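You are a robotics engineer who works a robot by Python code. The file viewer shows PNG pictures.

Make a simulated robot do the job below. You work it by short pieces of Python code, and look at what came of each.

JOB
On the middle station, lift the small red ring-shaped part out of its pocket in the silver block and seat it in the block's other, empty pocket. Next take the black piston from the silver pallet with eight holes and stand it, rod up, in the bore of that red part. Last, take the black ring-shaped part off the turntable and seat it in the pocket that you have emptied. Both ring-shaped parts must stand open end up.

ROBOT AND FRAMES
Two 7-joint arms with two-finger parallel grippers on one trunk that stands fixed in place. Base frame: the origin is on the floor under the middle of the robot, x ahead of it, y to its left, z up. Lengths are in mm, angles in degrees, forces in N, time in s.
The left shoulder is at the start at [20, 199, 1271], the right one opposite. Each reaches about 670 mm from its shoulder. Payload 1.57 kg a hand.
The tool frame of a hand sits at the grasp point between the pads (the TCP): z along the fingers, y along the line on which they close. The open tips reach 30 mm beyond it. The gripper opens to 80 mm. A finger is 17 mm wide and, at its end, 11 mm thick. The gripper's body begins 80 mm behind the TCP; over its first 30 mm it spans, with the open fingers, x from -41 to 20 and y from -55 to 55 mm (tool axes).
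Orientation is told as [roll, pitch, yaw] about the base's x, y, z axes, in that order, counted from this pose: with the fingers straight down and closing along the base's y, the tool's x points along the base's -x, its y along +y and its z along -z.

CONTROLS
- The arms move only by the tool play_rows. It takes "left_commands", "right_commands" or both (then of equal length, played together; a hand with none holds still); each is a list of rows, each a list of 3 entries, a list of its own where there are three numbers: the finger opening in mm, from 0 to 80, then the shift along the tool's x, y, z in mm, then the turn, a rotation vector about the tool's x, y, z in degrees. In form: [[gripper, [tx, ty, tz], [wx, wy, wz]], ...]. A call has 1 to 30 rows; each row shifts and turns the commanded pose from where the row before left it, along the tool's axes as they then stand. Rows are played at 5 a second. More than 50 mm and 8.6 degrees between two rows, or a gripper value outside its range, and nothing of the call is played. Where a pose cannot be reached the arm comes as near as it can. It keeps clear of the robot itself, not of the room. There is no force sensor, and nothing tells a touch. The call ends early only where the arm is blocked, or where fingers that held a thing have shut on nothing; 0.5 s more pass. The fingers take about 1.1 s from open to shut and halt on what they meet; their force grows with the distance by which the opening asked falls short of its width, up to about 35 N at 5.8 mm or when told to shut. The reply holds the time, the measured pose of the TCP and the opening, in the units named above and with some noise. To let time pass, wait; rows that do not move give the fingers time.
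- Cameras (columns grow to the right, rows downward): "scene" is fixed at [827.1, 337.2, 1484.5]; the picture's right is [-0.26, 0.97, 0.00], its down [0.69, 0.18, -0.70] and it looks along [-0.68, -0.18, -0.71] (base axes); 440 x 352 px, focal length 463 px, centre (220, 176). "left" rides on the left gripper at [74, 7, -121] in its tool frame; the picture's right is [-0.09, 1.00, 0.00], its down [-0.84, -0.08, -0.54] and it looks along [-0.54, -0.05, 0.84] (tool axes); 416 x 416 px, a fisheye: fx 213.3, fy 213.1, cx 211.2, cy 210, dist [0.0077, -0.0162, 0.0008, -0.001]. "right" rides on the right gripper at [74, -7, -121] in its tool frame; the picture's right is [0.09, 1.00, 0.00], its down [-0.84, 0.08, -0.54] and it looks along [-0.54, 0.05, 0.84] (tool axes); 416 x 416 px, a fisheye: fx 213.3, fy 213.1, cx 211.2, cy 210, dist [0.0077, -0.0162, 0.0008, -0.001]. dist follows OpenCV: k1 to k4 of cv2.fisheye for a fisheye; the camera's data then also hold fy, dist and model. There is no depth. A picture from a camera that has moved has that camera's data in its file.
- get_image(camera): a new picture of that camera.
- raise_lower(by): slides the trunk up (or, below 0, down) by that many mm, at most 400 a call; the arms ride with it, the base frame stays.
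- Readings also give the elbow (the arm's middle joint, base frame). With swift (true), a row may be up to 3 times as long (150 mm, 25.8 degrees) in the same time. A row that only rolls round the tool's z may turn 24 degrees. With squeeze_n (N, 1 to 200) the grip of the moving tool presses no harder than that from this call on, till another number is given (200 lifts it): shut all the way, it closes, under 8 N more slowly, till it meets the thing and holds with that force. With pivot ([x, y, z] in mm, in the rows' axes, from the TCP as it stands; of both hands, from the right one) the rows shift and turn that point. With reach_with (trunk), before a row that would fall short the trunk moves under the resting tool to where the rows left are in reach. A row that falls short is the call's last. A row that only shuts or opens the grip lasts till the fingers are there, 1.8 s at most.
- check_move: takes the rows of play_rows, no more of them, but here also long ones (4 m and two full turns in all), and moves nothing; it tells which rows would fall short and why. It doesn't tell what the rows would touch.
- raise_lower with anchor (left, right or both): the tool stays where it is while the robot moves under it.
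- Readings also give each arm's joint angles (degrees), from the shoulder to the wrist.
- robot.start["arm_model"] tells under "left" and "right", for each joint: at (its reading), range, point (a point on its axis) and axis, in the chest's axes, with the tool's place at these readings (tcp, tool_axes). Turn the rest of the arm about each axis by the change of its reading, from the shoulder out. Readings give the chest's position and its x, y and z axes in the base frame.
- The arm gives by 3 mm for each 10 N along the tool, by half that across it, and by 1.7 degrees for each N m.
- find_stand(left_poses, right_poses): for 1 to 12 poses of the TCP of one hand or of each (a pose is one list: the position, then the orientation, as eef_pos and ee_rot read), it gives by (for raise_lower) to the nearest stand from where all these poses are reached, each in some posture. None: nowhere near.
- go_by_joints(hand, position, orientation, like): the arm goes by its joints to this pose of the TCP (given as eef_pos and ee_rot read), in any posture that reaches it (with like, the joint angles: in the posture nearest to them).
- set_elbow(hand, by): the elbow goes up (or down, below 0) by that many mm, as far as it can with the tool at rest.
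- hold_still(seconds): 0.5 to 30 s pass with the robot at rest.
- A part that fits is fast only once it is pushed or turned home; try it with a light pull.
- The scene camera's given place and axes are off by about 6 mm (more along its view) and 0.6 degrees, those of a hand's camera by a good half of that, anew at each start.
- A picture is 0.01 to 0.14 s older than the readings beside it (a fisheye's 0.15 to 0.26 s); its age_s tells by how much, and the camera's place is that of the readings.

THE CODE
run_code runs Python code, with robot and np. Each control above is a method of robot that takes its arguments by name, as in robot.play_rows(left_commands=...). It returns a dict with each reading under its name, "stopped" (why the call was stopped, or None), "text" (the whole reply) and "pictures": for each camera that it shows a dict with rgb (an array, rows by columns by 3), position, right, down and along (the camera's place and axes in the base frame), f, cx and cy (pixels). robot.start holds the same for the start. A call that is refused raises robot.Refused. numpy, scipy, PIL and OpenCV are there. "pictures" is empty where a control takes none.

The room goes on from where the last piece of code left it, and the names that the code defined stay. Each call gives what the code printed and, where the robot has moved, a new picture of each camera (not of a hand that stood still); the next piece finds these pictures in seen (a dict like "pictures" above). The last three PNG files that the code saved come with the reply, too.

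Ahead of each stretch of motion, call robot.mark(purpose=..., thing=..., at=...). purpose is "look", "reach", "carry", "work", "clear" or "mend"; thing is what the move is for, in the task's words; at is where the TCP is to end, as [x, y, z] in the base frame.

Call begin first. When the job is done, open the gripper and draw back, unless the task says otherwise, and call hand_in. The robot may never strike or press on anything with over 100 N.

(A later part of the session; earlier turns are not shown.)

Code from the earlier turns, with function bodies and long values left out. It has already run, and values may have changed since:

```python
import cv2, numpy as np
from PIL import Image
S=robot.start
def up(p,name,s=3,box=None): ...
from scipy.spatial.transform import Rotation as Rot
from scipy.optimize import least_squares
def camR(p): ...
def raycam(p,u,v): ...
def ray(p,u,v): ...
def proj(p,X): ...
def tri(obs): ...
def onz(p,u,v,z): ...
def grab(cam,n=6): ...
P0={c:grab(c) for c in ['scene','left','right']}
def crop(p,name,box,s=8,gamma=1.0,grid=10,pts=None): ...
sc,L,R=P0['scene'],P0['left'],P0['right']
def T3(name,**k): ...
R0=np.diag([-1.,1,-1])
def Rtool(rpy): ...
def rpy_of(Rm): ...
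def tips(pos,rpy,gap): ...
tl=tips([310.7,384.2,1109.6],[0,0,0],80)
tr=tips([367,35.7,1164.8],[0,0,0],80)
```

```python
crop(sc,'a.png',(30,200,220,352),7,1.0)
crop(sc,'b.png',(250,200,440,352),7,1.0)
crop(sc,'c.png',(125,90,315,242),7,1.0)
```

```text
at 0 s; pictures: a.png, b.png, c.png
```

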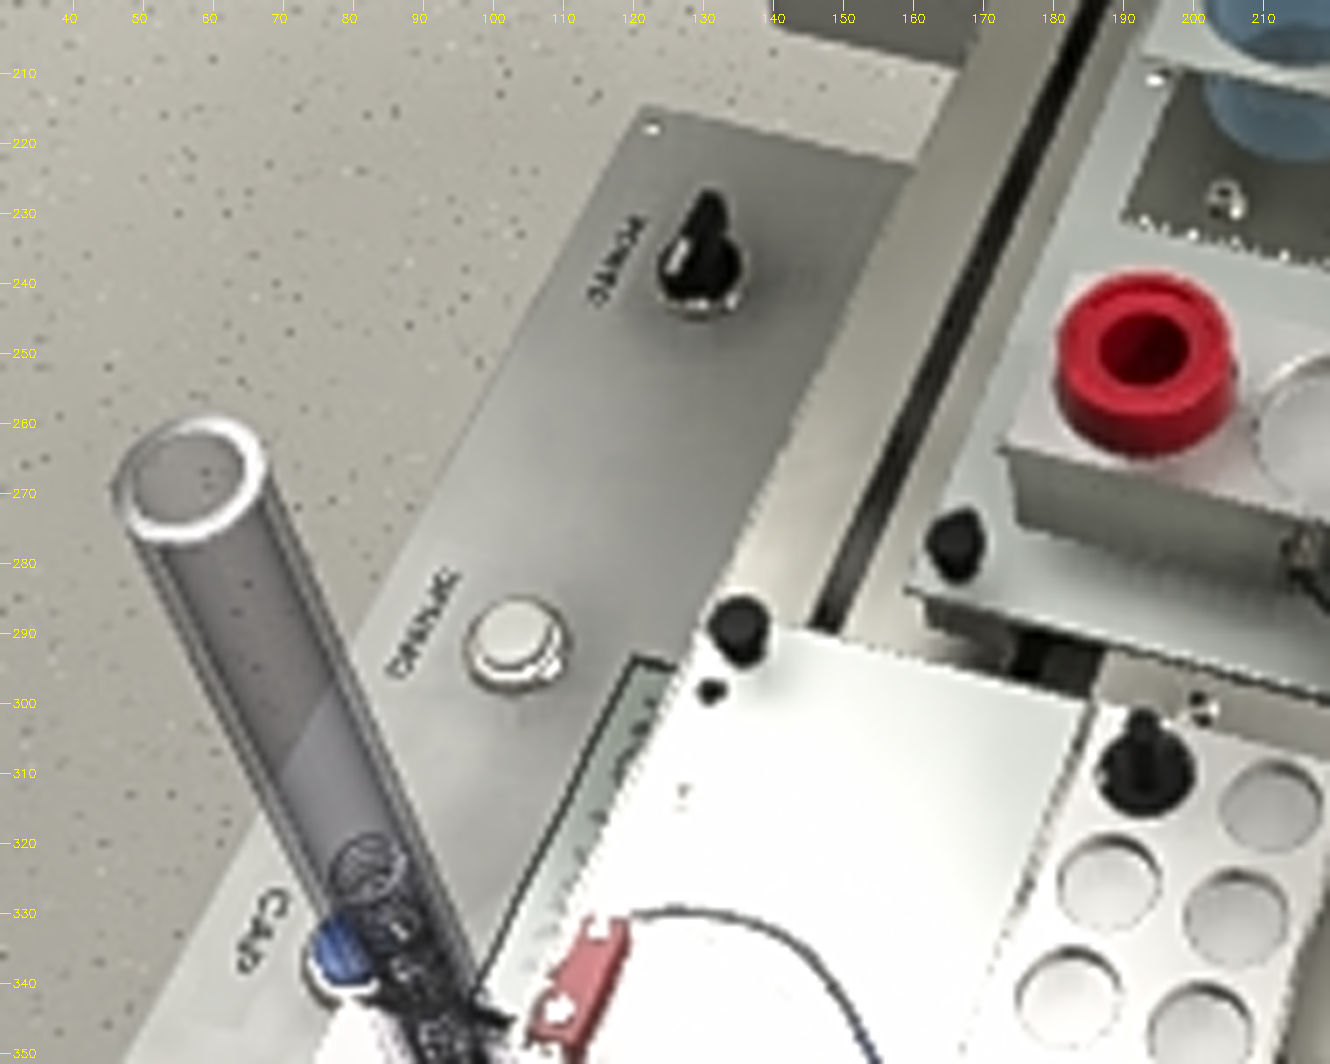

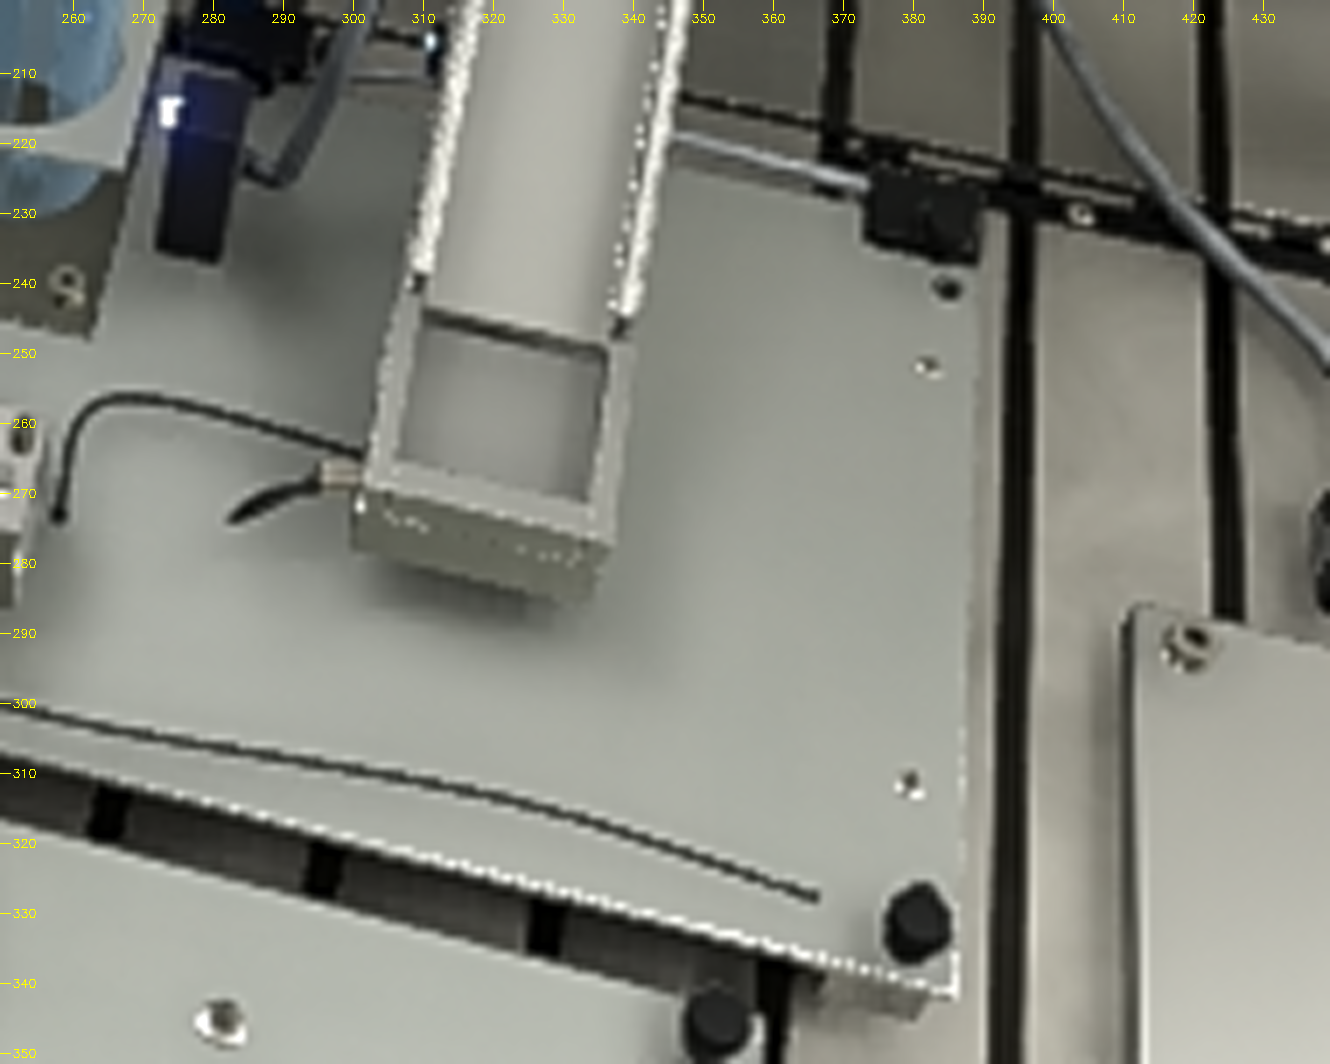

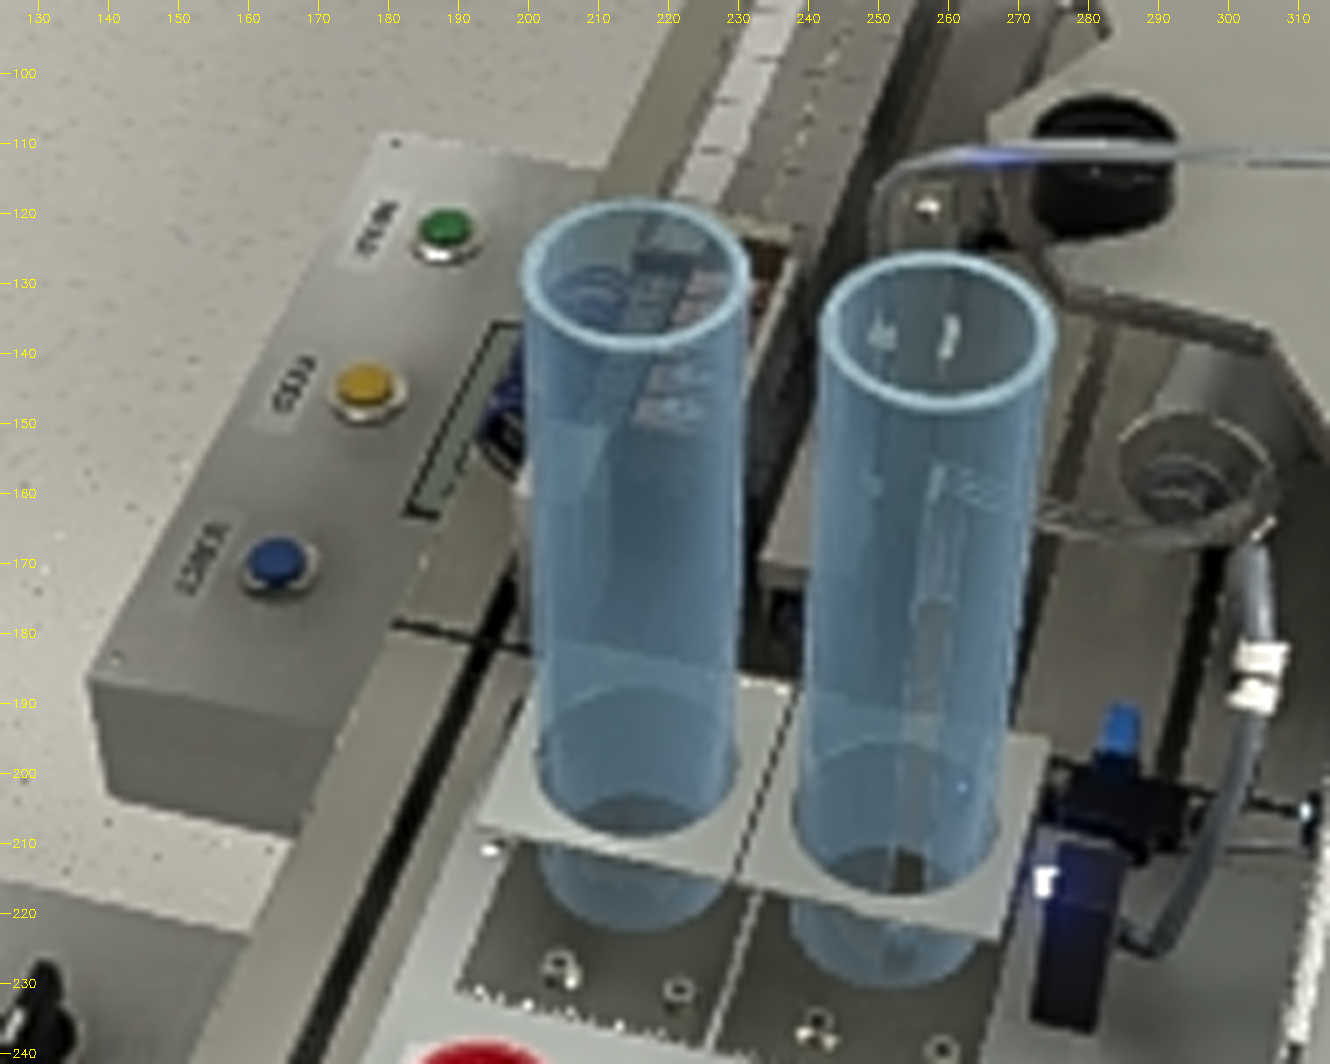

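```python
crop(L,'a.png',(190,40,380,230),6,1.0)
crop(R,'b.png',(170,0,300,190),6,1.0)
crop(R,'c.png',(170,140,400,300),6,1.0)
```

```text
at 0 s; pictures: a.png, b.png, c.png
```

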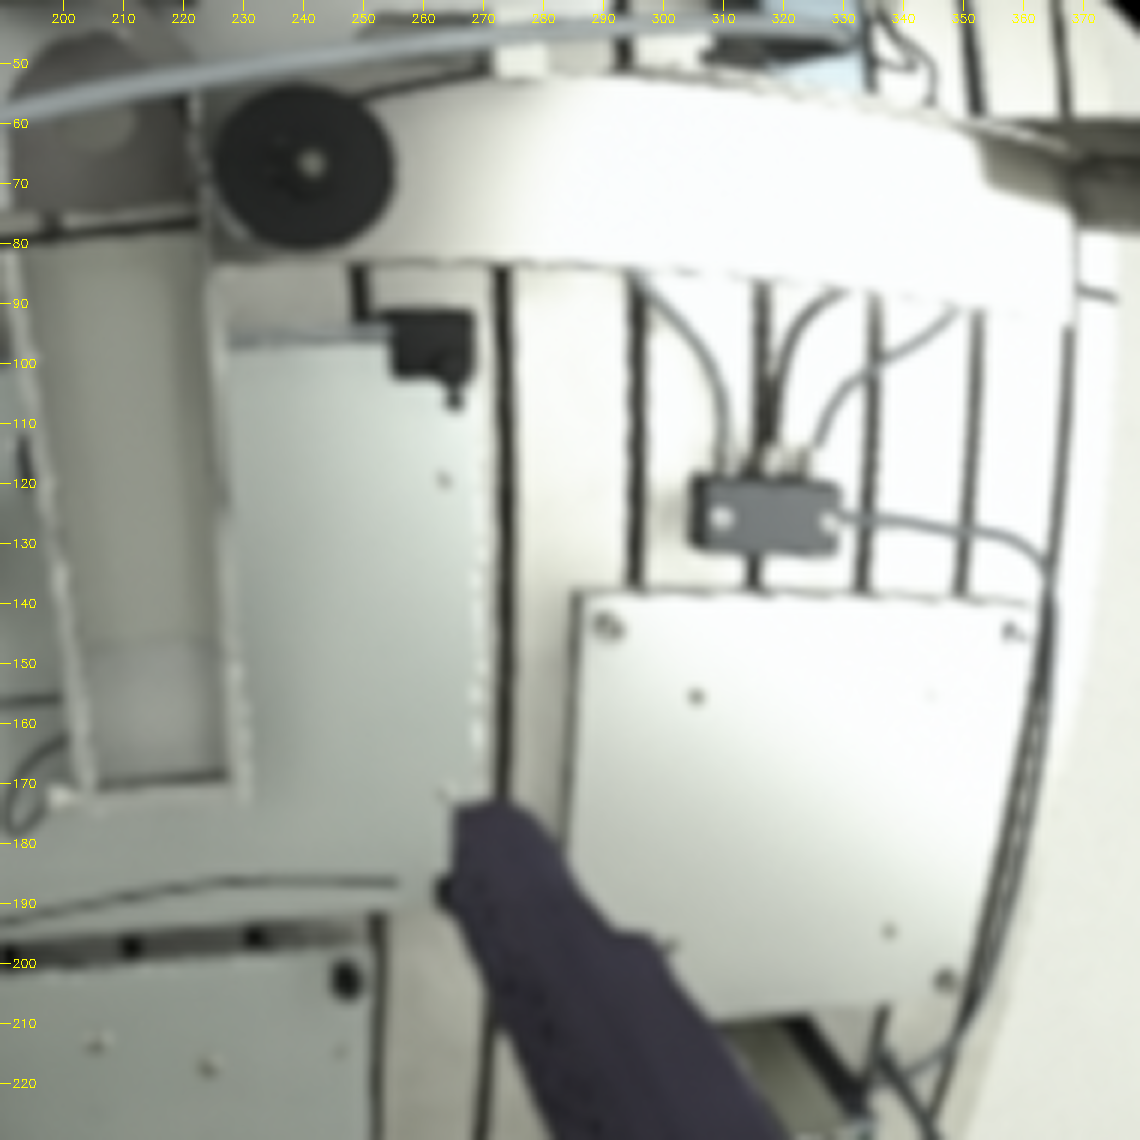

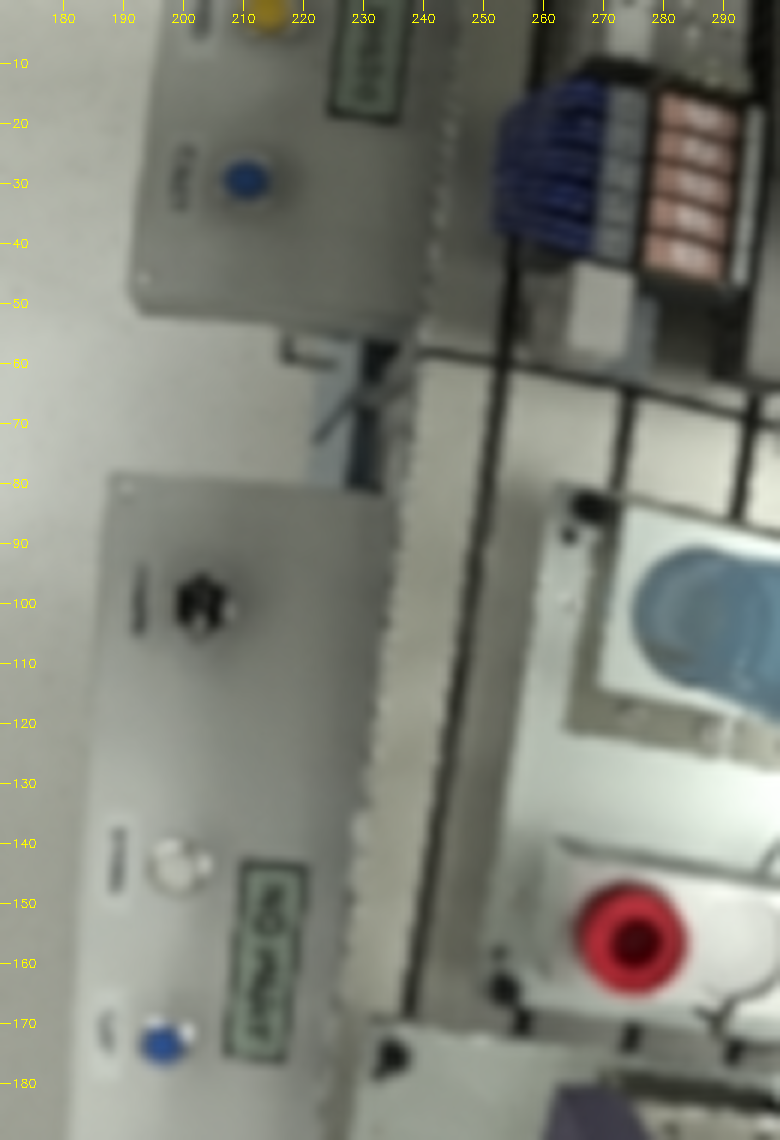

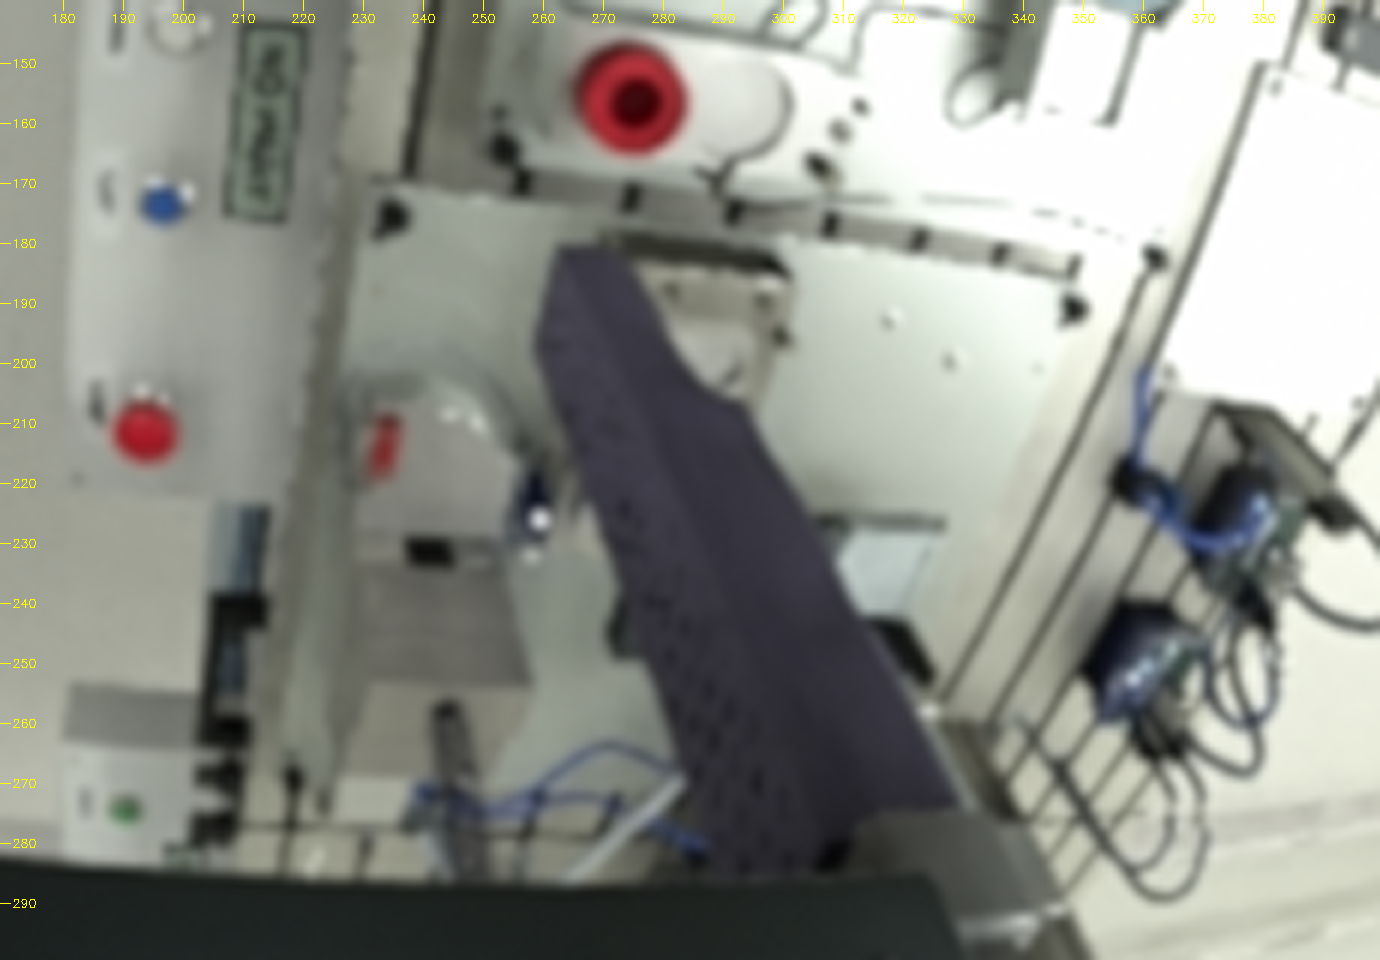

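```python
views={'s':('scene',sc),'l0':('left',L),'r0':('right',R)}
OBS={
'knob1':{'s':(135.2,289.5),'l0':(110.8,214.3),'r0':(235,175.5)},
'knob2':{'s':(351.9,346.2),'l0':(247.2,202.8),'r0':(348.5,191)},
'knob3':{'s':(166.1,277.5),'r0':(253.5,164.3)},
'knob4':{'s':(380.6,331.2),'r0':(362,182.3)},
'blue':{'s':(78.2,334.7),'l0':(103.8,210.4),'r0':(196.5,173.7)},
'white':{'s':(103.1,290.6),'r0':(199,143.8)},
'disp':{'s':(120.4,293.4),'r0':(210,143.2)},
'pscrew':{'s':(122.8,217.8),'r0':(190.7,80.7)},
'hole1':{'s':(384.9,240.8),'l0':(265.2,106.3)},
'screw2':{'s':(382.1,251.8),'l0':(263.5,119.7)},
'screw5':{'s':(281.2,345.5),'l0':(206,213.5),'r0':(318,192.8)},
'screw6':{'l0':(224.3,217.5),'r0':(328.2,199.5)},
'cend':{'s':(366.4,327.8),'l0':(255.8,186.5)},
'plscrew':{'s':(419.2,291.6),'l0':(290.7,144)},
'c2end':{'s':(257.9,273.4),'l0':(172.9,173.5)},
'tube1':{'s':(215.5,128.8),'l0':(63,171.3),'r0':(324,113.7)},
'tube2':{'s':(258.5,136.8),'l0':(103.9,162.5),'r0':(359.7,125.7)},
'yellow':{'s':(176.8,144.4),'l0':(64.5,52.8),'r0':(214,1.8)},
'blue2':{'s':(164.1,169.4),'r0':(210.5,29.5)},
'disp2':{'s':(182.6,162.9),'r0':(224.7,18.8)},
'pscrew2':{'s':(141.1,183.6),'r0':(193.3,45.8)},
'redbore':{'s':(192.9,249.4),'l0':(122.8,194.1),'r0':(275.5,156.5)},
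'sol':{'s':(371.7,136.4),'l0':(241.5,66.7)},
'blackbore':{'l0':(117,28.6),'r0':(349.9,31.2)},
}
# known base-frame points seen in the scene camera (midpoints of finger-tip corners)
KNOWN=[('s',np.array([310.7+8,384.2,1109.6-30]),((323.3+386.8)/2,(118.1+129.8)/2),1.0),
       ('s',np.array([367.3+8,35.7,1164.8-30]),((58.4+116.5)/2,(66.1+76.1)/2),1.0)]
def adj(p,d,dv=None):
    q=dict(p); Rm=camR(p); U,_,Vt=np.linalg.svd(Rm); Rm=U@Vt
    pos=np.array(p['position'])+Rm@d[:3]; Rm=Rm@Rot.from_rotvec(np.radians(d[3:6])).as_matrix()
    if dv is not None:
        pos=pos+dv[:3]; Rm=Rot.from_rotvec(np.radians(dv[3:])).as_matrix()@Rm
    q['position']=pos; q['right'],q['down'],q['along']=Rm.T
    return q
def BA(verbose=True):
    names=list(OBS); vn=[v for v in views if v!='s']
    X0=[tri([(views[v][1],*uv[:2]) for v,uv in OBS[n].items()])[0] for n in names]
    ci={'scene':0,'left':6,'right':12}
    def cams(x):
        C={}
        for v,(c,p) in views.items():
            dv=None if v=='s' else x[18+6*vn.index(v):24+6*vn.index(v)]
            C[v]=adj(p,x[ci[c]:ci[c]+6],dv)
        return C
    n0=18+6*len(vn)
    def f(x):
        C=cams(x); r=[x[0:6]/[6,6,10,.6,.6,.6],x[6:12]/[3,3,3,.35,.35,.35],x[12:18]/[3,3,3,.35,.35,.35]]
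        r.append(x[18:n0]/np.tile([.5,.5,.5,.1,.1,.1],len(vn)))
        X=x[n0:].reshape(-1,3)
        for n,Xi in zip(names,X):
            for v,uv in OBS[n].items(): r.append((proj(C[v],Xi)-uv[:2])/(uv[2] if len(uv)>2 else .4))
        for v,Xk,uv,s in KNOWN: r.append((proj(C[v],Xk)-uv)/s)
        return np.concatenate(r)
    res=least_squares(f,np.r_[np.zeros(n0),np.ravel(X0)],loss='soft_l1',f_scale=2)
    x=res.x; C=cams(x); X=dict(zip(names,x[n0:].reshape(-1,3)))
    sd=np.sqrt(np.diag(np.linalg.inv(res.jac.T@res.jac)))
    if verbose:
        for c,i in ci.items(): print(c,np.round(x[i:i+6],2),'+-',np.round(sd[i:i+6],2))
        for i,n in enumerate(names): print(n,np.round(X[n],1),np.round(sd[n0+3*i:n0+3*i+3],1),{v:np.round(proj(C[v],X[n])-uv[:2],1).tolist() for v,uv in OBS[n].items()})
        for v,Xk,uv,s in KNOWN: print('known',v,np.round(proj(C[v],Xk)-uv,1))
    return C,X,{c:x[i:i+6] for c,i in ci.items()}
C,X,D=BA()
```

```text
scene [-0.23  4.17  8.76 -0.75 -0.17 -0.46] +- [2.69 3.18 2.79 0.29 0.22 0.19]
left [-0.71  0.15 -1.45  0.04 -0.15  0.16] +- [1.51 2.29 1.42 0.25 0.21 0.24]
right [ 0.53  0.39 -2.09  0.    0.1  -0.08] +- [1.86 2.19 1.54 0.24 0.21 0.23]
knob1 [492.5 106.1 813.1] [2.3 1.8 3.4] {'s': [-0.2, -0.0], 'l0': [0.0, -0.1], 'r0': [0.2, 0.1]}
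knob2 [493.8 448.  812.3] [2.3 1.9 3.5] {'s': [-0.1, 0.0], 'l0': [0.2, 0.2], 'r0': [0.0, -0.2]}
knob3 [458.3 146.2 812.6] [2.3 1.7 3.4] {'s': [-0.1, 0.0], 'r0': [0.2, -0.1]}
knob4 [459.3 487.8 813. ] [2.5 2.1 3.8] {'s': [-0.0, 0.0], 'r0': [0.1, -0.0]}
blue [545.    7.3 701.4] [2.7 2.5 4.4] {'s': [0.5, 0.2], 'l0': [-0.5, 0.2], 'r0': [-0.5, 0.1]}
white [453.    9.4 698. ] [2.8 2.4 4.4] {'s': [0.0, -0.0], 'r0': [-0.0, 0.0]}
disp [448.6  41.4 695.2] [2.8 2.3 4.4] {'s': [-0.3, 0.0], 'r0': [0.4, -0.2]}
pscrew [277.1 -28.1 690.9] [3.3 2.7 4.9] {'s': [0.3, -0.0], 'r0': [-0.4, 0.2]}
hole1 [278.8 491.7 802.7] [2.9 2.1 3.7] {'s': [-0.0, -0.0], 'l0': [0.0, -0.0]}
screw2 [306.1 487.  805.3] [2.8 2.  3.6] {'s': [-0.1, -0.0], 'l0': [0.1, -0.0]}
screw5 [517.5 348.4 805.9] [2.3 1.7 3.5] {'s': [0.2, 0.0], 'l0': [-0.3, -0.1], 'r0': [-0.1, 0.2]}
screw6 [534.3 392.  805. ] [2.8 2.  4.2] {'l0': [-0.0, -0.1], 'r0': [0.0, 0.1]}
cend [455.7 468.4 806.3] [2.4 2.  3.5] {'s': [0.0, 0.0], 'l0': [-0.1, -0.0]}
plscrew [362.6 550.4 795.4] [2.7 2.3 3.7] {'s': [-0.1, 0.0], 'l0': [0.2, -0.0]}
c2end [406.6 288.8 806.5] [2.4 1.5 3.4] {'s': [-0.1, -0.0], 'l0': [0.1, -0.0]}
tube1 [ 299.   185.9 1008.9] [2.1 1.2 2. ] {'s': [-0.1, -0.1], 'l0': [0.1, -0.0], 'r0': [0.0, 0.0]}
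tube2 [ 299.3  254.1 1008.9] [2.1 1.1 2. ] {'s': [0.2, -0.0], 'l0': [-0.1, 0.1], 'r0': [-0.1, -0.1]}
yellow [ 36.6  11.6 702.4] [4.4 2.8 5.1] {'s': [0.0, 0.0], 'l0': [0.0, 0.1], 'r0': [-0.0, -0.1]}
blue2 [127.3  11.5 703.4] [4.1 2.7 5.6] {'s': [-0.1, 0.0], 'r0': [0.1, -0.0]}
disp2 [ 88.1  43.8 696.1] [4.4 2.6 5.8] {'s': [0.1, -0.0], 'r0': [-0.1, 0.1]}
pscrew2 [176.4 -27.8 694.2] [3.9 2.8 5.5] {'s': [-0.3, 0.1], 'r0': [0.3, -0.1]}
redbore [420.1 181.7 853.1] [2.2 1.5 3. ] {'s': [-0.1, -0.1], 'l0': [0.1, -0.1], 'r0': [-0.0, 0.2]}
sol [212.6 425.1 976.6] [2.6 1.5 2.5] {'s': [0.1, 0.0], 'l0': [-0.1, 0.0]}
blackbore [115.6 266.2 923.1] [3.  1.5 2.8] {'l0': [0.0, 0.0], 'r0': [0.0, -0.0]}
known s [ 0.1 -0.3]
known s [-0. -0.]
at 0 s; pictures: none, as the robot has not moved
```

```python
s=C['s']
def px(X_,Y_,box,k): return (box[0]+(X_+.5)/k-.5, box[1]+(Y_+.5)/k-.5)
b=(150,220)
bot=onz(s,*px(203,436,b,8),805); print('block corner bottom',bot)
for z in (825,830,835,840): print(z,'top corner',onz(s,*px(188,353,b,8),z),'other',onz(s,*px(695,472,b,8),z),'pocket',onz(s,*px(578,333,b,8),z))
for z in (820,830,840,850,860,870): print(z,[np.round(onz(s,*px(*q,b,8),z)[:2],1) for q in [(350,722),(493,760),(308,848),(453,888),(262,980),(411,1020)]])
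for z in (950,1000,1050,1100): print('spring tube',onz(s,56.5,267.8,z))
def circ(c,r,n=48):
    a=np.linspace(0,2*np.pi,n,endpoint=False); return np.array(c)+np.stack([r*np.cos(a),r*np.sin(a),0*a],1)
pts=np.concatenate([circ([420.1,181.7,853],8),circ([420.1,181.7,855],20),circ([420.1,181.7,835],20),circ([420.1,230,835],21.5)])
crop(s,'a.png',(170,230,250,285),16,0.8,pts=proj(s,pts))
crop(s,'b.png',(170,230,250,285),16,0.8)
crop(s,'c.png',(170,290,230,352),16,0.6)
```

```text
block corner bottom [443.94421106 156.0918692  805.        ]
825 top corner [437.55871514 152.02010285 825.        ] other [436.76423707 259.12325822 825.        ] pocket [411.44396356 227.9296544  825.        ]
830 top corner [440.53068774 153.43586797 830.        ] other [439.74231797 259.71556727 830.        ] pocket [414.61671783 228.76179357 830.        ]
835 top corner [443.50266035 154.85163309 835.        ] other [442.72039888 260.30787632 835.        ] pocket [417.78947211 229.59393275 835.        ]
840 top corner [446.47463296 156.26739822 840.        ] other [445.69847978 260.90018538 840.        ] pocket [420.96222639 230.42607192 840.        ]
820 [array([504.5, 208.1]), array([504.7, 236.6]), array([531. , 208.3]), array([531.2, 236.6]), array([557.4, 208.1]), array([557.3, 236.4])]
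830 [array([509.4, 210. ]), array([509.6, 238.2]), array([535.4, 210.2]), array([535.7, 238.1]), array([561.4, 210.1]), array([561.3, 237.9])]
840 [array([514.3, 212. ]), array([514.5, 239.7]), array([539.9, 212.2]), array([540.2, 239.6]), array([565.5, 212. ]), array([565.4, 239.5])]
850 [array([519.2, 213.9]), array([519.4, 241.2]), array([544.4, 214.1]), array([544.7, 241.2]), array([569.6, 214. ]), array([569.5, 241. ])]
860 [array([524.1, 215.9]), array([524.2, 242.7]), array([548.9, 216.1]), array([549.1, 242.7]), array([573.7, 215.9]), array([573.5, 242.5])]
870 [array([528.9, 217.8]), array([529.1, 244.2]), array([553.3, 218. ]), array([553.6, 244.2]), array([577.7, 217.9]), array([577.6, 244. ])]
spring tube [558.9287114  41.7314397 950.       ]
spring tube [ 584.16830657   69.75500404 1000.        ]
spring tube [ 609.40790175   97.77856837 1050.        ]
spring tube [ 634.64749692  125.8021327  1100.        ]
at 0 s; pictures: a.png, b.png, c.png
```

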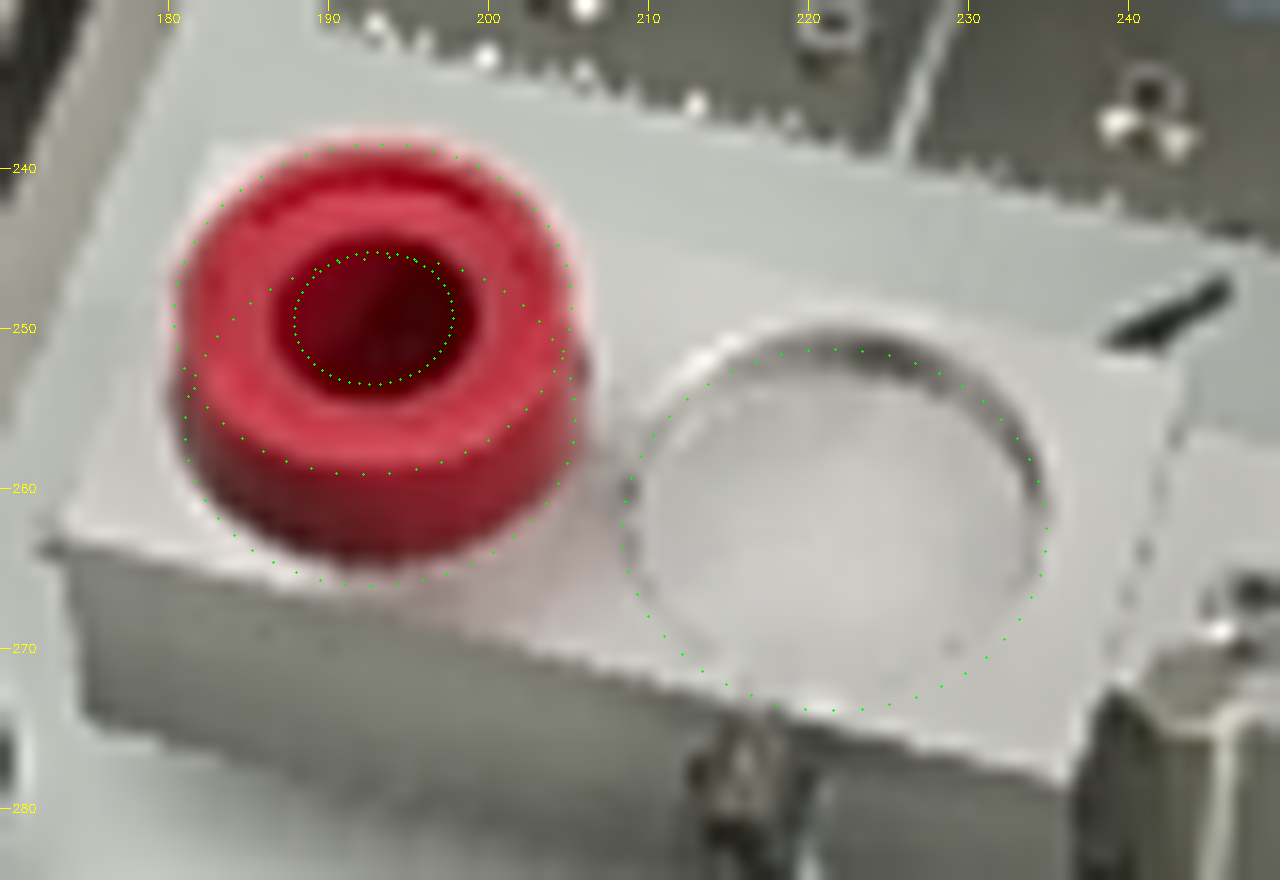

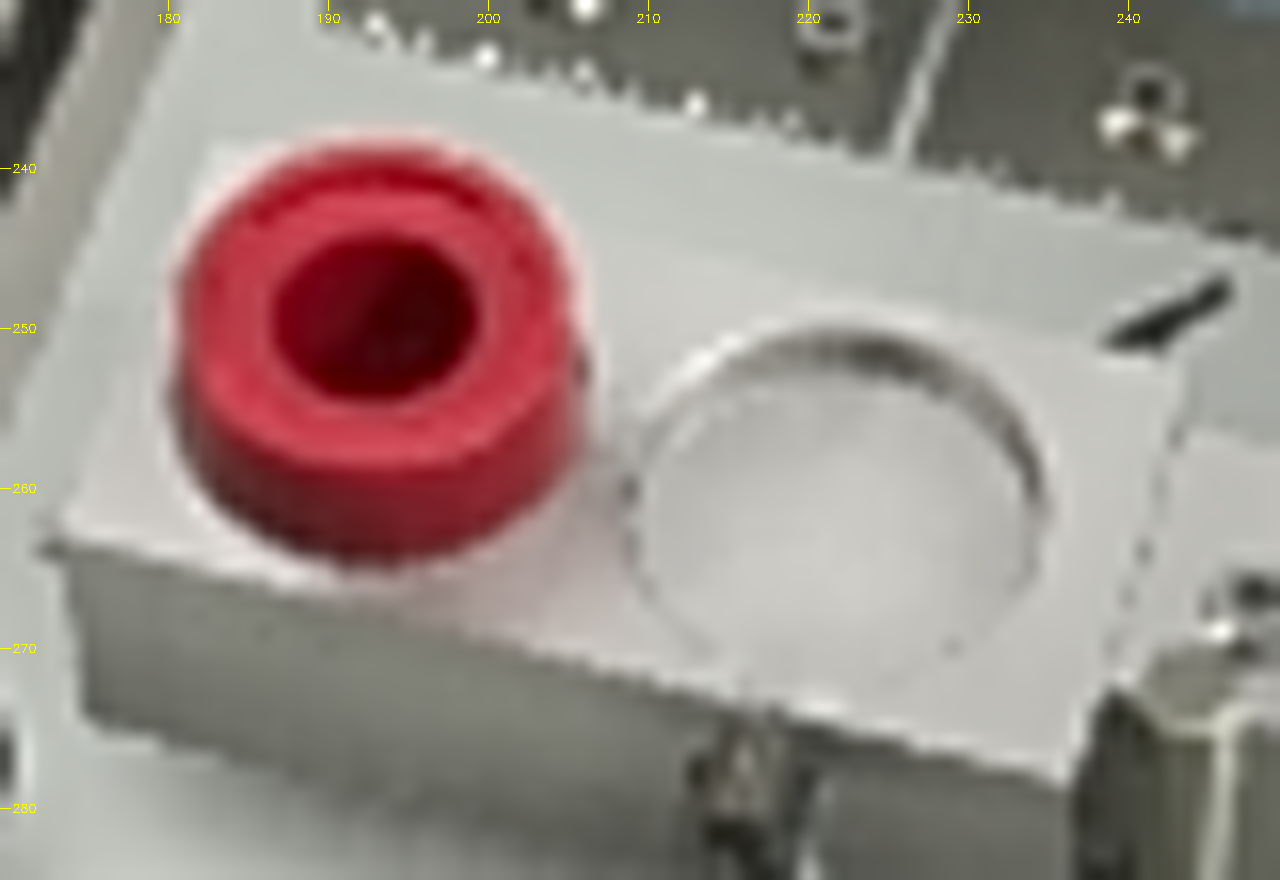

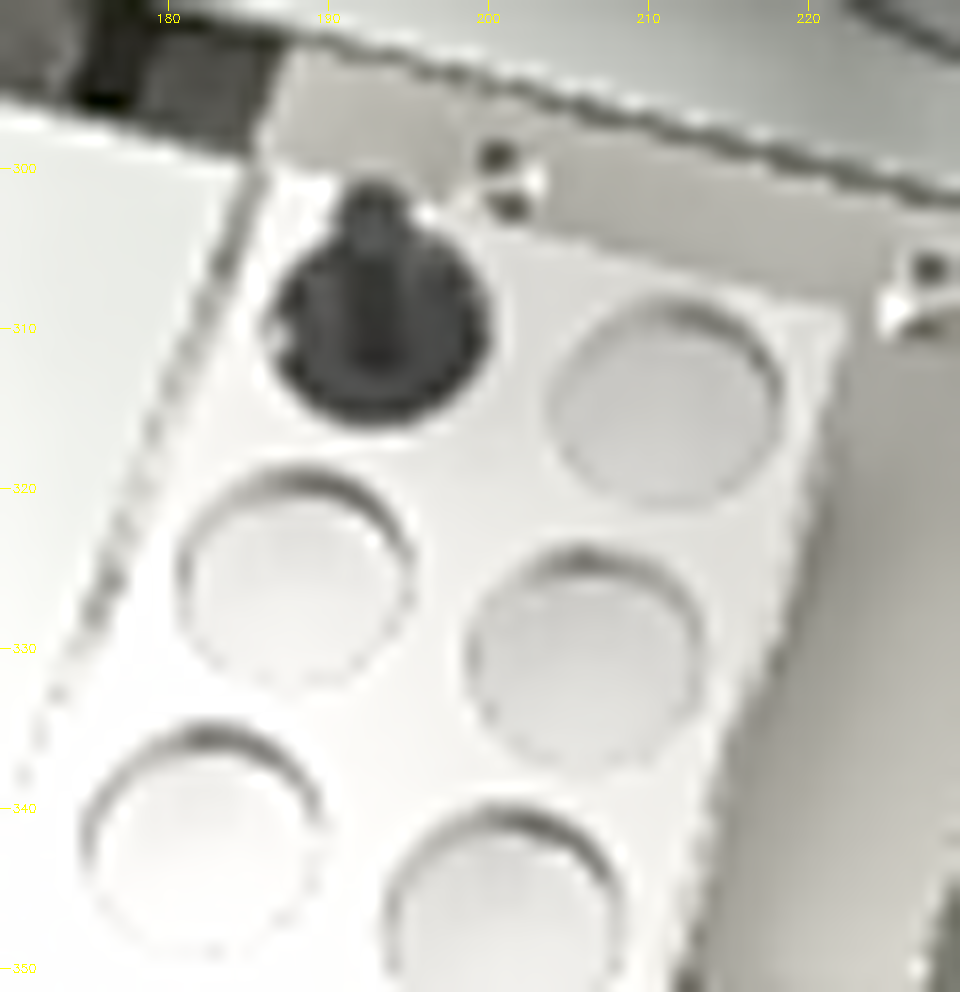

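```python
l0=C['l0']; r0=C['r0']
hose_s=np.array([(250,125),(250,116),(255,112.7),(262,111.5),(280,111),(300,111.7),(330,113),(360,115),(385,118),(400,121),(420,126),(439,133)])
from scipy.interpolate import interp1d
hs=interp1d(np.arange(len(hose_s)),hose_s,axis=0)(np.linspace(0,len(hose_s)-1,600))
for uv in [(88,93),(105,86),(125,78.5),(148,70.5),(173,63.5),(200,57),(221,53),(260,46.5),(300,44)]:
    o,d=ray(l0,*uv); t=np.linspace(100,450,700); Pp=o+t[:,None]*d; q=proj(s,Pp)
    dd=np.linalg.norm(q[:,None]-hs[None],axis=2).min(1); i=dd.argmin(); print('hose',np.round(Pp[i]),round(dd[i],1),np.round(proj(r0,Pp[i])))
def onx(p,u,v,x):
    o,d=ray(p,u,v); return o+d*(x-o[0])/d[0]
print('trunk bottom',onx(s,146,13,40),onx(s,146,13,0))
print('silver',tri([(s,415,135),(l0,290,15)]))
for x in (-15,115,150): print('motor',x,onx(s,436,92,x),onx(s,438,52,x),onx(s,423,88,x))
print('nests',[np.round(onz(s,*q,903)) for q in [(295.5,78),(356.3,70.5),(413,100),(339.5,155)]])
print('pallet screws',tri([(s,227.7,306.7),(r0,296.7,189.5),(l0,166,217)]),tri([(s,200.7,299.8),(r0,281.3,188)]))
def pose_tip(tip,yaw,tilt):
    # tilt>0: hand leans toward its camera side; tip = point between finger ends
    Rm=Rtool([0,-tilt,yaw]); return np.array(tip,float)-30*Rm[:,2],Rm
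def P6(tip,yaw,tilt):
    p,Rm=pose_tip(tip,yaw,tilt); return [*map(float,p),0,-tilt,yaw]
for nm,ps in [('red',[P6([420,182,842],-70,0),P6([420,230,842],-70,0)]),
              ('p15',[P6([519,214,863],0,15)]),('p20',[P6([519,214,863],0,20)]),('p25',[P6([519,214,863],0,25)]),
              ('blk0',[P6([116,266,912],0,0)]),('blk-70',[P6([116,266,912],-70,0)]),('blk30',[P6([116,266,912],30,0)]),
              ('blk up',[P6([116,266,912],0,0),P6([116,266,1050],0,0)])]:
    print(nm,robot.find_stand(left_poses=ps)['text'])
crop(L,'a.png',(230,0,416,110),7,0.7)
crop(sc,'b.png',(380,0,440,180),7,0.6)
```

```text
hose [208. 222. 955.] 0.0 [336.  64.]
hose [210. 271. 994.] 0.0 [371.  76.]
hose [209. 298. 997.] 0.1 [384.  81.]
hose [ 206.  326. 1000.] 0.2 [395.  87.]
hose [ 204.  353. 1003.] 0.1 [405.  92.]
hose [ 201.  381. 1004.] 0.1 [414.  96.]
hose [ 199.  402. 1005.] 0.1 [420. 100.]
hose [ 192.  443. 1002.] 0.1 [428. 104.]
hose [184. 491. 992.] 0.1 [435. 108.]
trunk bottom [  40.          -27.75271122 1041.61403786] [ 1.13686838e-13 -4.63172031e+01  1.01948891e+03]
silver (array([121.06871045, 510.32244352, 922.617989  ]), [array([ 0.3, -0. ]), array([-0.3,  0. ])])
motor -15 [-15.         549.65595529 929.42227366] [ -15.          525.44552766 1014.81158786] [-15.         523.65009109 933.94156602]
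motor 115 [ 115.          516.58019043 1013.99719335] [ 115.          496.12059073 1086.15747131] [ 115.          494.60331421 1017.81632921]
motor 150 [ 150.          507.67517682 1036.76736403] [ 150.          488.2254154  1105.36597839] [ 150.          486.78302813 1040.39799622]
nests [array([-27., 272., 903.]), array([-91., 395., 903.]), array([-14., 514., 903.]), array([189., 385., 903.])]
pallet screws (array([496.95836554, 260.46924048, 841.42298493]), [array([0.2, 0.3]), array([ 0.1, -0.6]), array([-0.1,  0.6])]) (array([498.10960864, 218.12619925, 844.14667368]), [array([-0.3,  0.1]), array([ 0.2, -0.1])])
red by: -200.0
p15 by: -200.0
p20 by: -200.0
p25 by: -200.0
blk0 by: 100.0
blk-70 by: 100.0
blk30 by: 100.0
blk up by: 200.0
at 0 s; pictures: scene, a.png, b.png
```

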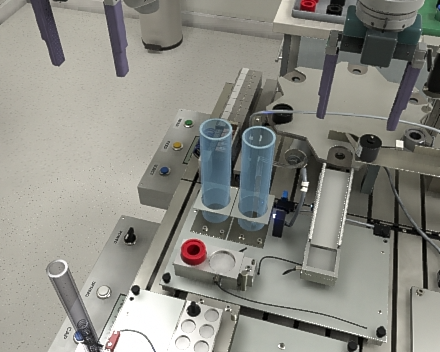

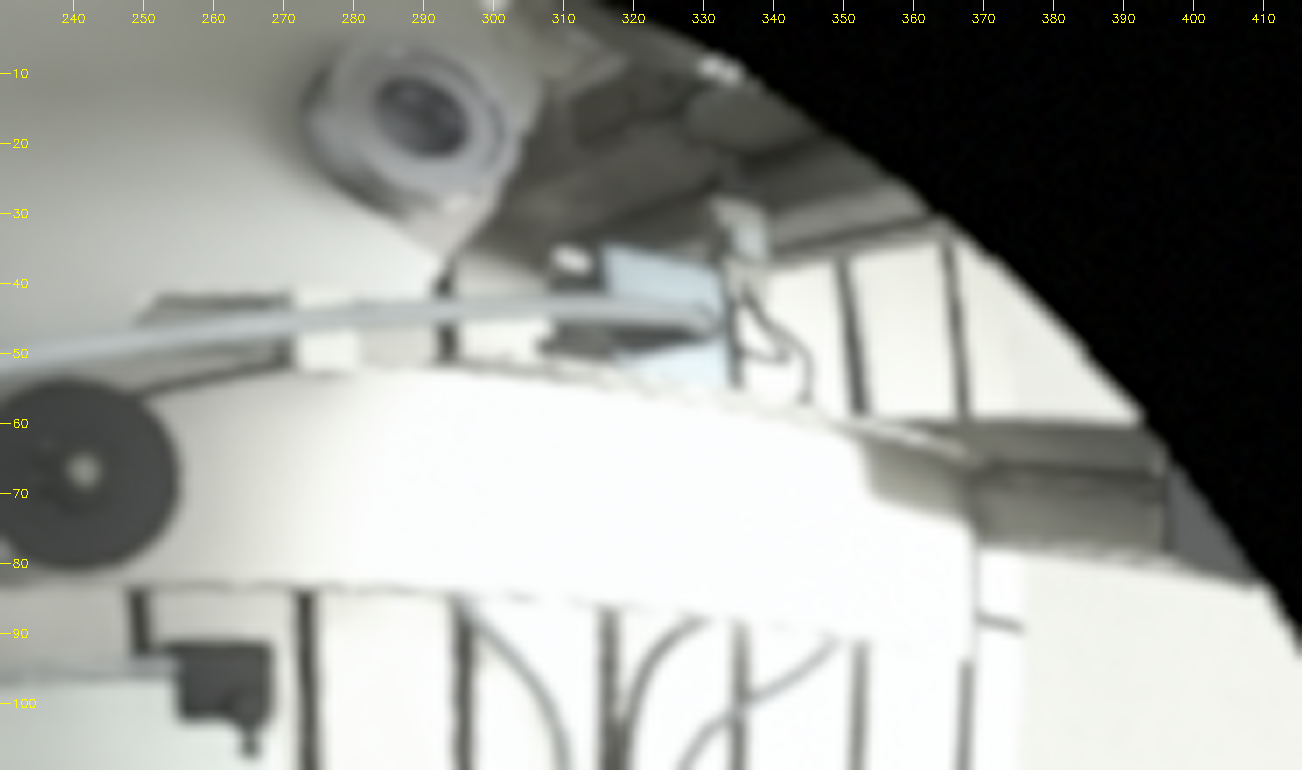

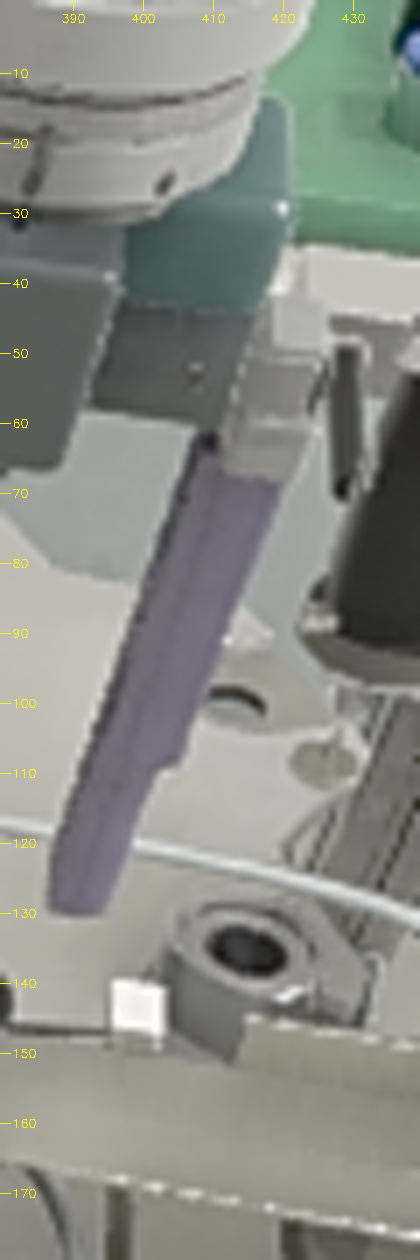

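```python
AM=S['arm_model']['left']
q_at=np.array(AM['at']); qr=np.array(AM['range']); Jp=np.array(AM['point']); Ja=np.array(AM['axis']); Ja/=np.linalg.norm(Ja,axis=1)[:,None]
def FK(q,chest):
    Rm=np.eye(3); t=np.zeros(3); pts=[]
    for i in range(7):
        pts.append(Rm@Jp[i]+t)
        Ri=Rot.from_rotvec(Ja[i]*np.radians(q[i]-q_at[i])).as_matrix()
        t=Rm@(Jp[i]-Ri@Jp[i])+t; Rm=Rm@Ri
    return Rm@np.array(AM['tcp'])+t+chest, Rm@np.array(AM['tool_axes']).T, np.array(pts)+chest
for e in (2,10,20,30,45,90,144):
    q=q_at.copy(); q[3]=e; _,_,pts=FK(q,np.zeros(3)); print(e,np.linalg.norm(pts[5]-pts[1]))
def IK(p,Rm,chest,q0):
    def f(q):
        a,b,_=FK(q,chest); return np.r_[a-p,np.degrees(Rot.from_matrix(Rm.T@b).as_rotvec())*3,(q-q0)*.01]
    r=least_squares(f,np.clip(q0,qr[:,0]+.1,qr[:,1]-.1),bounds=(qr[:,0],qr[:,1])); return r.x,np.linalg.norm(r.fun[:6])
def rows_for(p0,Rm0,poses,grips):
    rows=[]; p=np.array(p0,float); Rm=Rm0
    for (p1,R1),g in zip(poses,grips):
        rows.append([float(g),[float(v) for v in Rm.T@(p1-p)],[float(v) for v in np.degrees(Rot.from_matrix(Rm.T@R1).as_rotvec())]])
        p=np.array(p1,float); Rm=R1
    return rows
p0=np.array([310.7,384.2,1109.6]); Rm0=Rtool([0,0,0])
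def chk(poses,dz=0):
    poses=[(p+np.array([0,0,-dz]),r) for p,r in poses]
    return robot.check_move(left_commands=rows_for(p0,Rm0,poses,[60]*len(poses)))['text']
for dz in (0,-50,-100,-150):
    print('--- dz',dz)
    print(chk([pose_tip([420,230,1000],-70,0),pose_tip([420,182,900],-70,0),pose_tip([420,182,842],-70,0),pose_tip([420,230,842],-70,0)],dz))
    for t in (15,20,25):
        print(t,chk([pose_tip([420,230,1000],-70,0),pose_tip([420,230,900],-70,0),pose_tip([519,214,890],0,t),pose_tip([519,214,860],0,t),pose_tip([519,214,900],0,t),pose_tip([420,230,900],-70,t),pose_tip([420,230,858],-70,t)],dz))
```

```text
2 460.8835444328283
10 462.8599227700217
20 462.16414102158757
30 457.9565201303167
45 445.1380671611283
90 362.5993373545202
144 192.81156338027213
--- dz 0
every row is in reach
15 left hand would fall short: row 4 (row 4: the arm is stretched; short by 20.0 mm and 0.0 degrees; another posture of the arm reaches the last pose; with reach_with the robot looks for a place from which the rows are in reach)
20 every row is in reach
25 every row is in reach
--- dz -50
every row is in reach
15 every row is in reach
20 every row is in reach
25 every row is in reach
--- dz -100
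every row is in reach
15 every row is in reach
20 every row is in reach
25 every row is in reach
--- dz -150
left hand would fall short: row 1 (row 1: the arm would meet the robot's body; short by 46.0 mm and 16.0 degrees; another posture of the arm reaches the last pose; with reach_with the robot looks for a place from which the rows are in reach)
15 left hand would fall short: row 1 (row 1: the arm would meet the robot's body; short by 46.0 mm and 16.0 degrees; another posture of the arm reaches the last pose; with reach_with the robot looks for a place from which the rows are in reach)
20 left hand would fall short: row 1 (row 1: the arm would meet the robot's body; short by 46.0 mm and 16.0 degrees; another posture of the arm reaches the last pose; with reach_with the robot looks for a place from which the rows are in reach)
25 left hand would fall short: row 1 (row 1: the arm would meet the robot's body; short by 46.0 mm and 16.0 degrees; another posture of the arm reaches the last pose; with reach_with the robot looks for a place from which the rows are in reach)
at 0 s; pictures: scene
```

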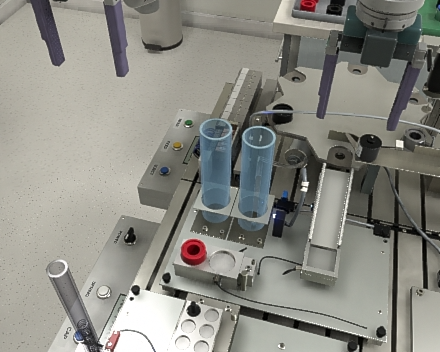

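```python
from scipy.interpolate import PchipInterpolator
st={'tip':np.array([310.6,383.4,1079.7]),'yaw':0.,'tilt':0.,'grip':80.}
LOG=[]
def plan(wps,step=35,astep=7.5,ease=True,nmin=2):
    # wps: (tip,yaw,tilt,grip)
    W=np.array([[*st['tip'],st['yaw'],st['tilt'],st['grip']]]+[[*w[0],w[1],w[2],w[3]] for w in wps],float)
    d=np.diff(W,axis=0); cost=np.maximum(np.linalg.norm(d[:,:3],axis=1)/step,np.linalg.norm(d[:,3:5],axis=1)/astep)+1e-6
    t=np.r_[0,np.cumsum(cost)]; f=PchipInterpolator(t,W,axis=0)
    n=max(nmin,int(np.ceil(t[-1]))+(2 if ease else 0))
    v=np.ones(n)
    if ease and n>=5: v[0]=v[-1]=.35; v[1]=v[-2]=.75
    elif ease and n>=3: v[0]=v[-1]=.6
    Q=f(np.cumsum(v)/v.sum()*t[-1]); Q[-1]=W[-1]
    poses=[pose_tip(q[:3],q[3],q[4]) for q in Q]
    rows=rows_for(*pose_tip(st['tip'],st['yaw'],st['tilt']),poses,np.clip(Q[:,5],0,80))
    return rows,Q
def report(r):
    p,Rm=pose_tip(st['tip'],st['yaw'],st['tilt'])
    LOG.append((dict(st),{k:v for k,v in r.items() if k!='pictures'}))
    print('t',r['clock'],'stopped',r['stopped'],'| cmd tip',np.round(st['tip'],2),st['yaw'],st['tilt'],'| read-cmd',np.round(np.array(r['left_eef_pos'])-p,2),r['left_ee_rot'],'gap',r['left_finger_gap'])
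    print('   joints',r['left_joint angles'],'elbow',r['left_elbow'],'chest',r['chest position'],'right',r['right_eef_pos'])
def go(wps,squeeze=None,**k):
    rows,Q=plan(wps,**k)
    c=robot.check_move(left_commands=rows)['text']
    if 'every row is in reach' not in c: print('NOT PLAYED:',c); return None
    kw={} if squeeze is None else {'squeeze_n':squeeze}
    r=robot.play_rows(left_commands=rows,**kw)
    q=Q[-1]; st.update(tip=q[:3].copy(),yaw=q[3],tilt=q[4],grip=q[5]); report(r)
    if r['stopped']: print(r['text'])
    return r
def tcp(tip,yaw,tilt): return [float(v) for v in pose_tip(tip,yaw,tilt)[0]]
robot.mark(purpose='reach',thing='small red ring-shaped part',at=tcp([420,182,842],-75,0))
r=go([([385,320,1045],-45,0,70),([418,245,975],-75,0,60)])
print(r['text']); print(r['pictures'].keys())
L1=grab('left'); S1=grab('scene')
print(L1['position'],L1['along'])
up(L1,'a.png',3); up(S1,'b.png',3)
```

```text
t 3.2 stopped None | cmd tip [418. 245. 975.] -75.0 0.0 | read-cmd [-0.6 -0.2  0.4] [-0.1, 0.0, -75.3] gap 61.1
   joints [67.8, 38.2, -64.2, 71.3, 69.9, -95.1, -46.8] elbow [212.1, 330.2, 1204.4] chest [0.5, 0.9, 1270.2] right [366.3, 35.5, 1165.1]
clock: 3.2
left_eef_pos: [417.4, 244.8, 1005.4]
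left_ee_rot: [-0.1, 0.0, -75.3]
left_finger_gap: 61.1
left_joint angles: [67.8, 38.2, -64.2, 71.3, 69.9, -95.1, -46.8]
left_elbow: [212.1, 330.2, 1204.4]
right_eef_pos: [366.3, 35.5, 1165.1]
right_ee_rot: [-0.1, 0.0, 0.0]
right_finger_gap: 80.1
right_joint angles: [91.0, -10.6, -59.5, 55.3, 72.4, -115.2, 62.2]
right_elbow: [252.3, -131.0, 1286.0]
left joints allow a turn about the tool's z of: [120.0, -230.0]
trunk travel left (down, up): [-646.0, 594.0]
chest position: [0.5, 0.9, 1270.2]
chest axes: [[1.0, 0.0, 0.0], [0.0, 1.0, 0.0], [0.0, 0.0, 1.0]]
dict_keys([])
[ 405.   317.8 1123.7] [ 0.088  -0.5347 -0.8405]
at 3 s; pictures: scene, left, a.png, b.png
```

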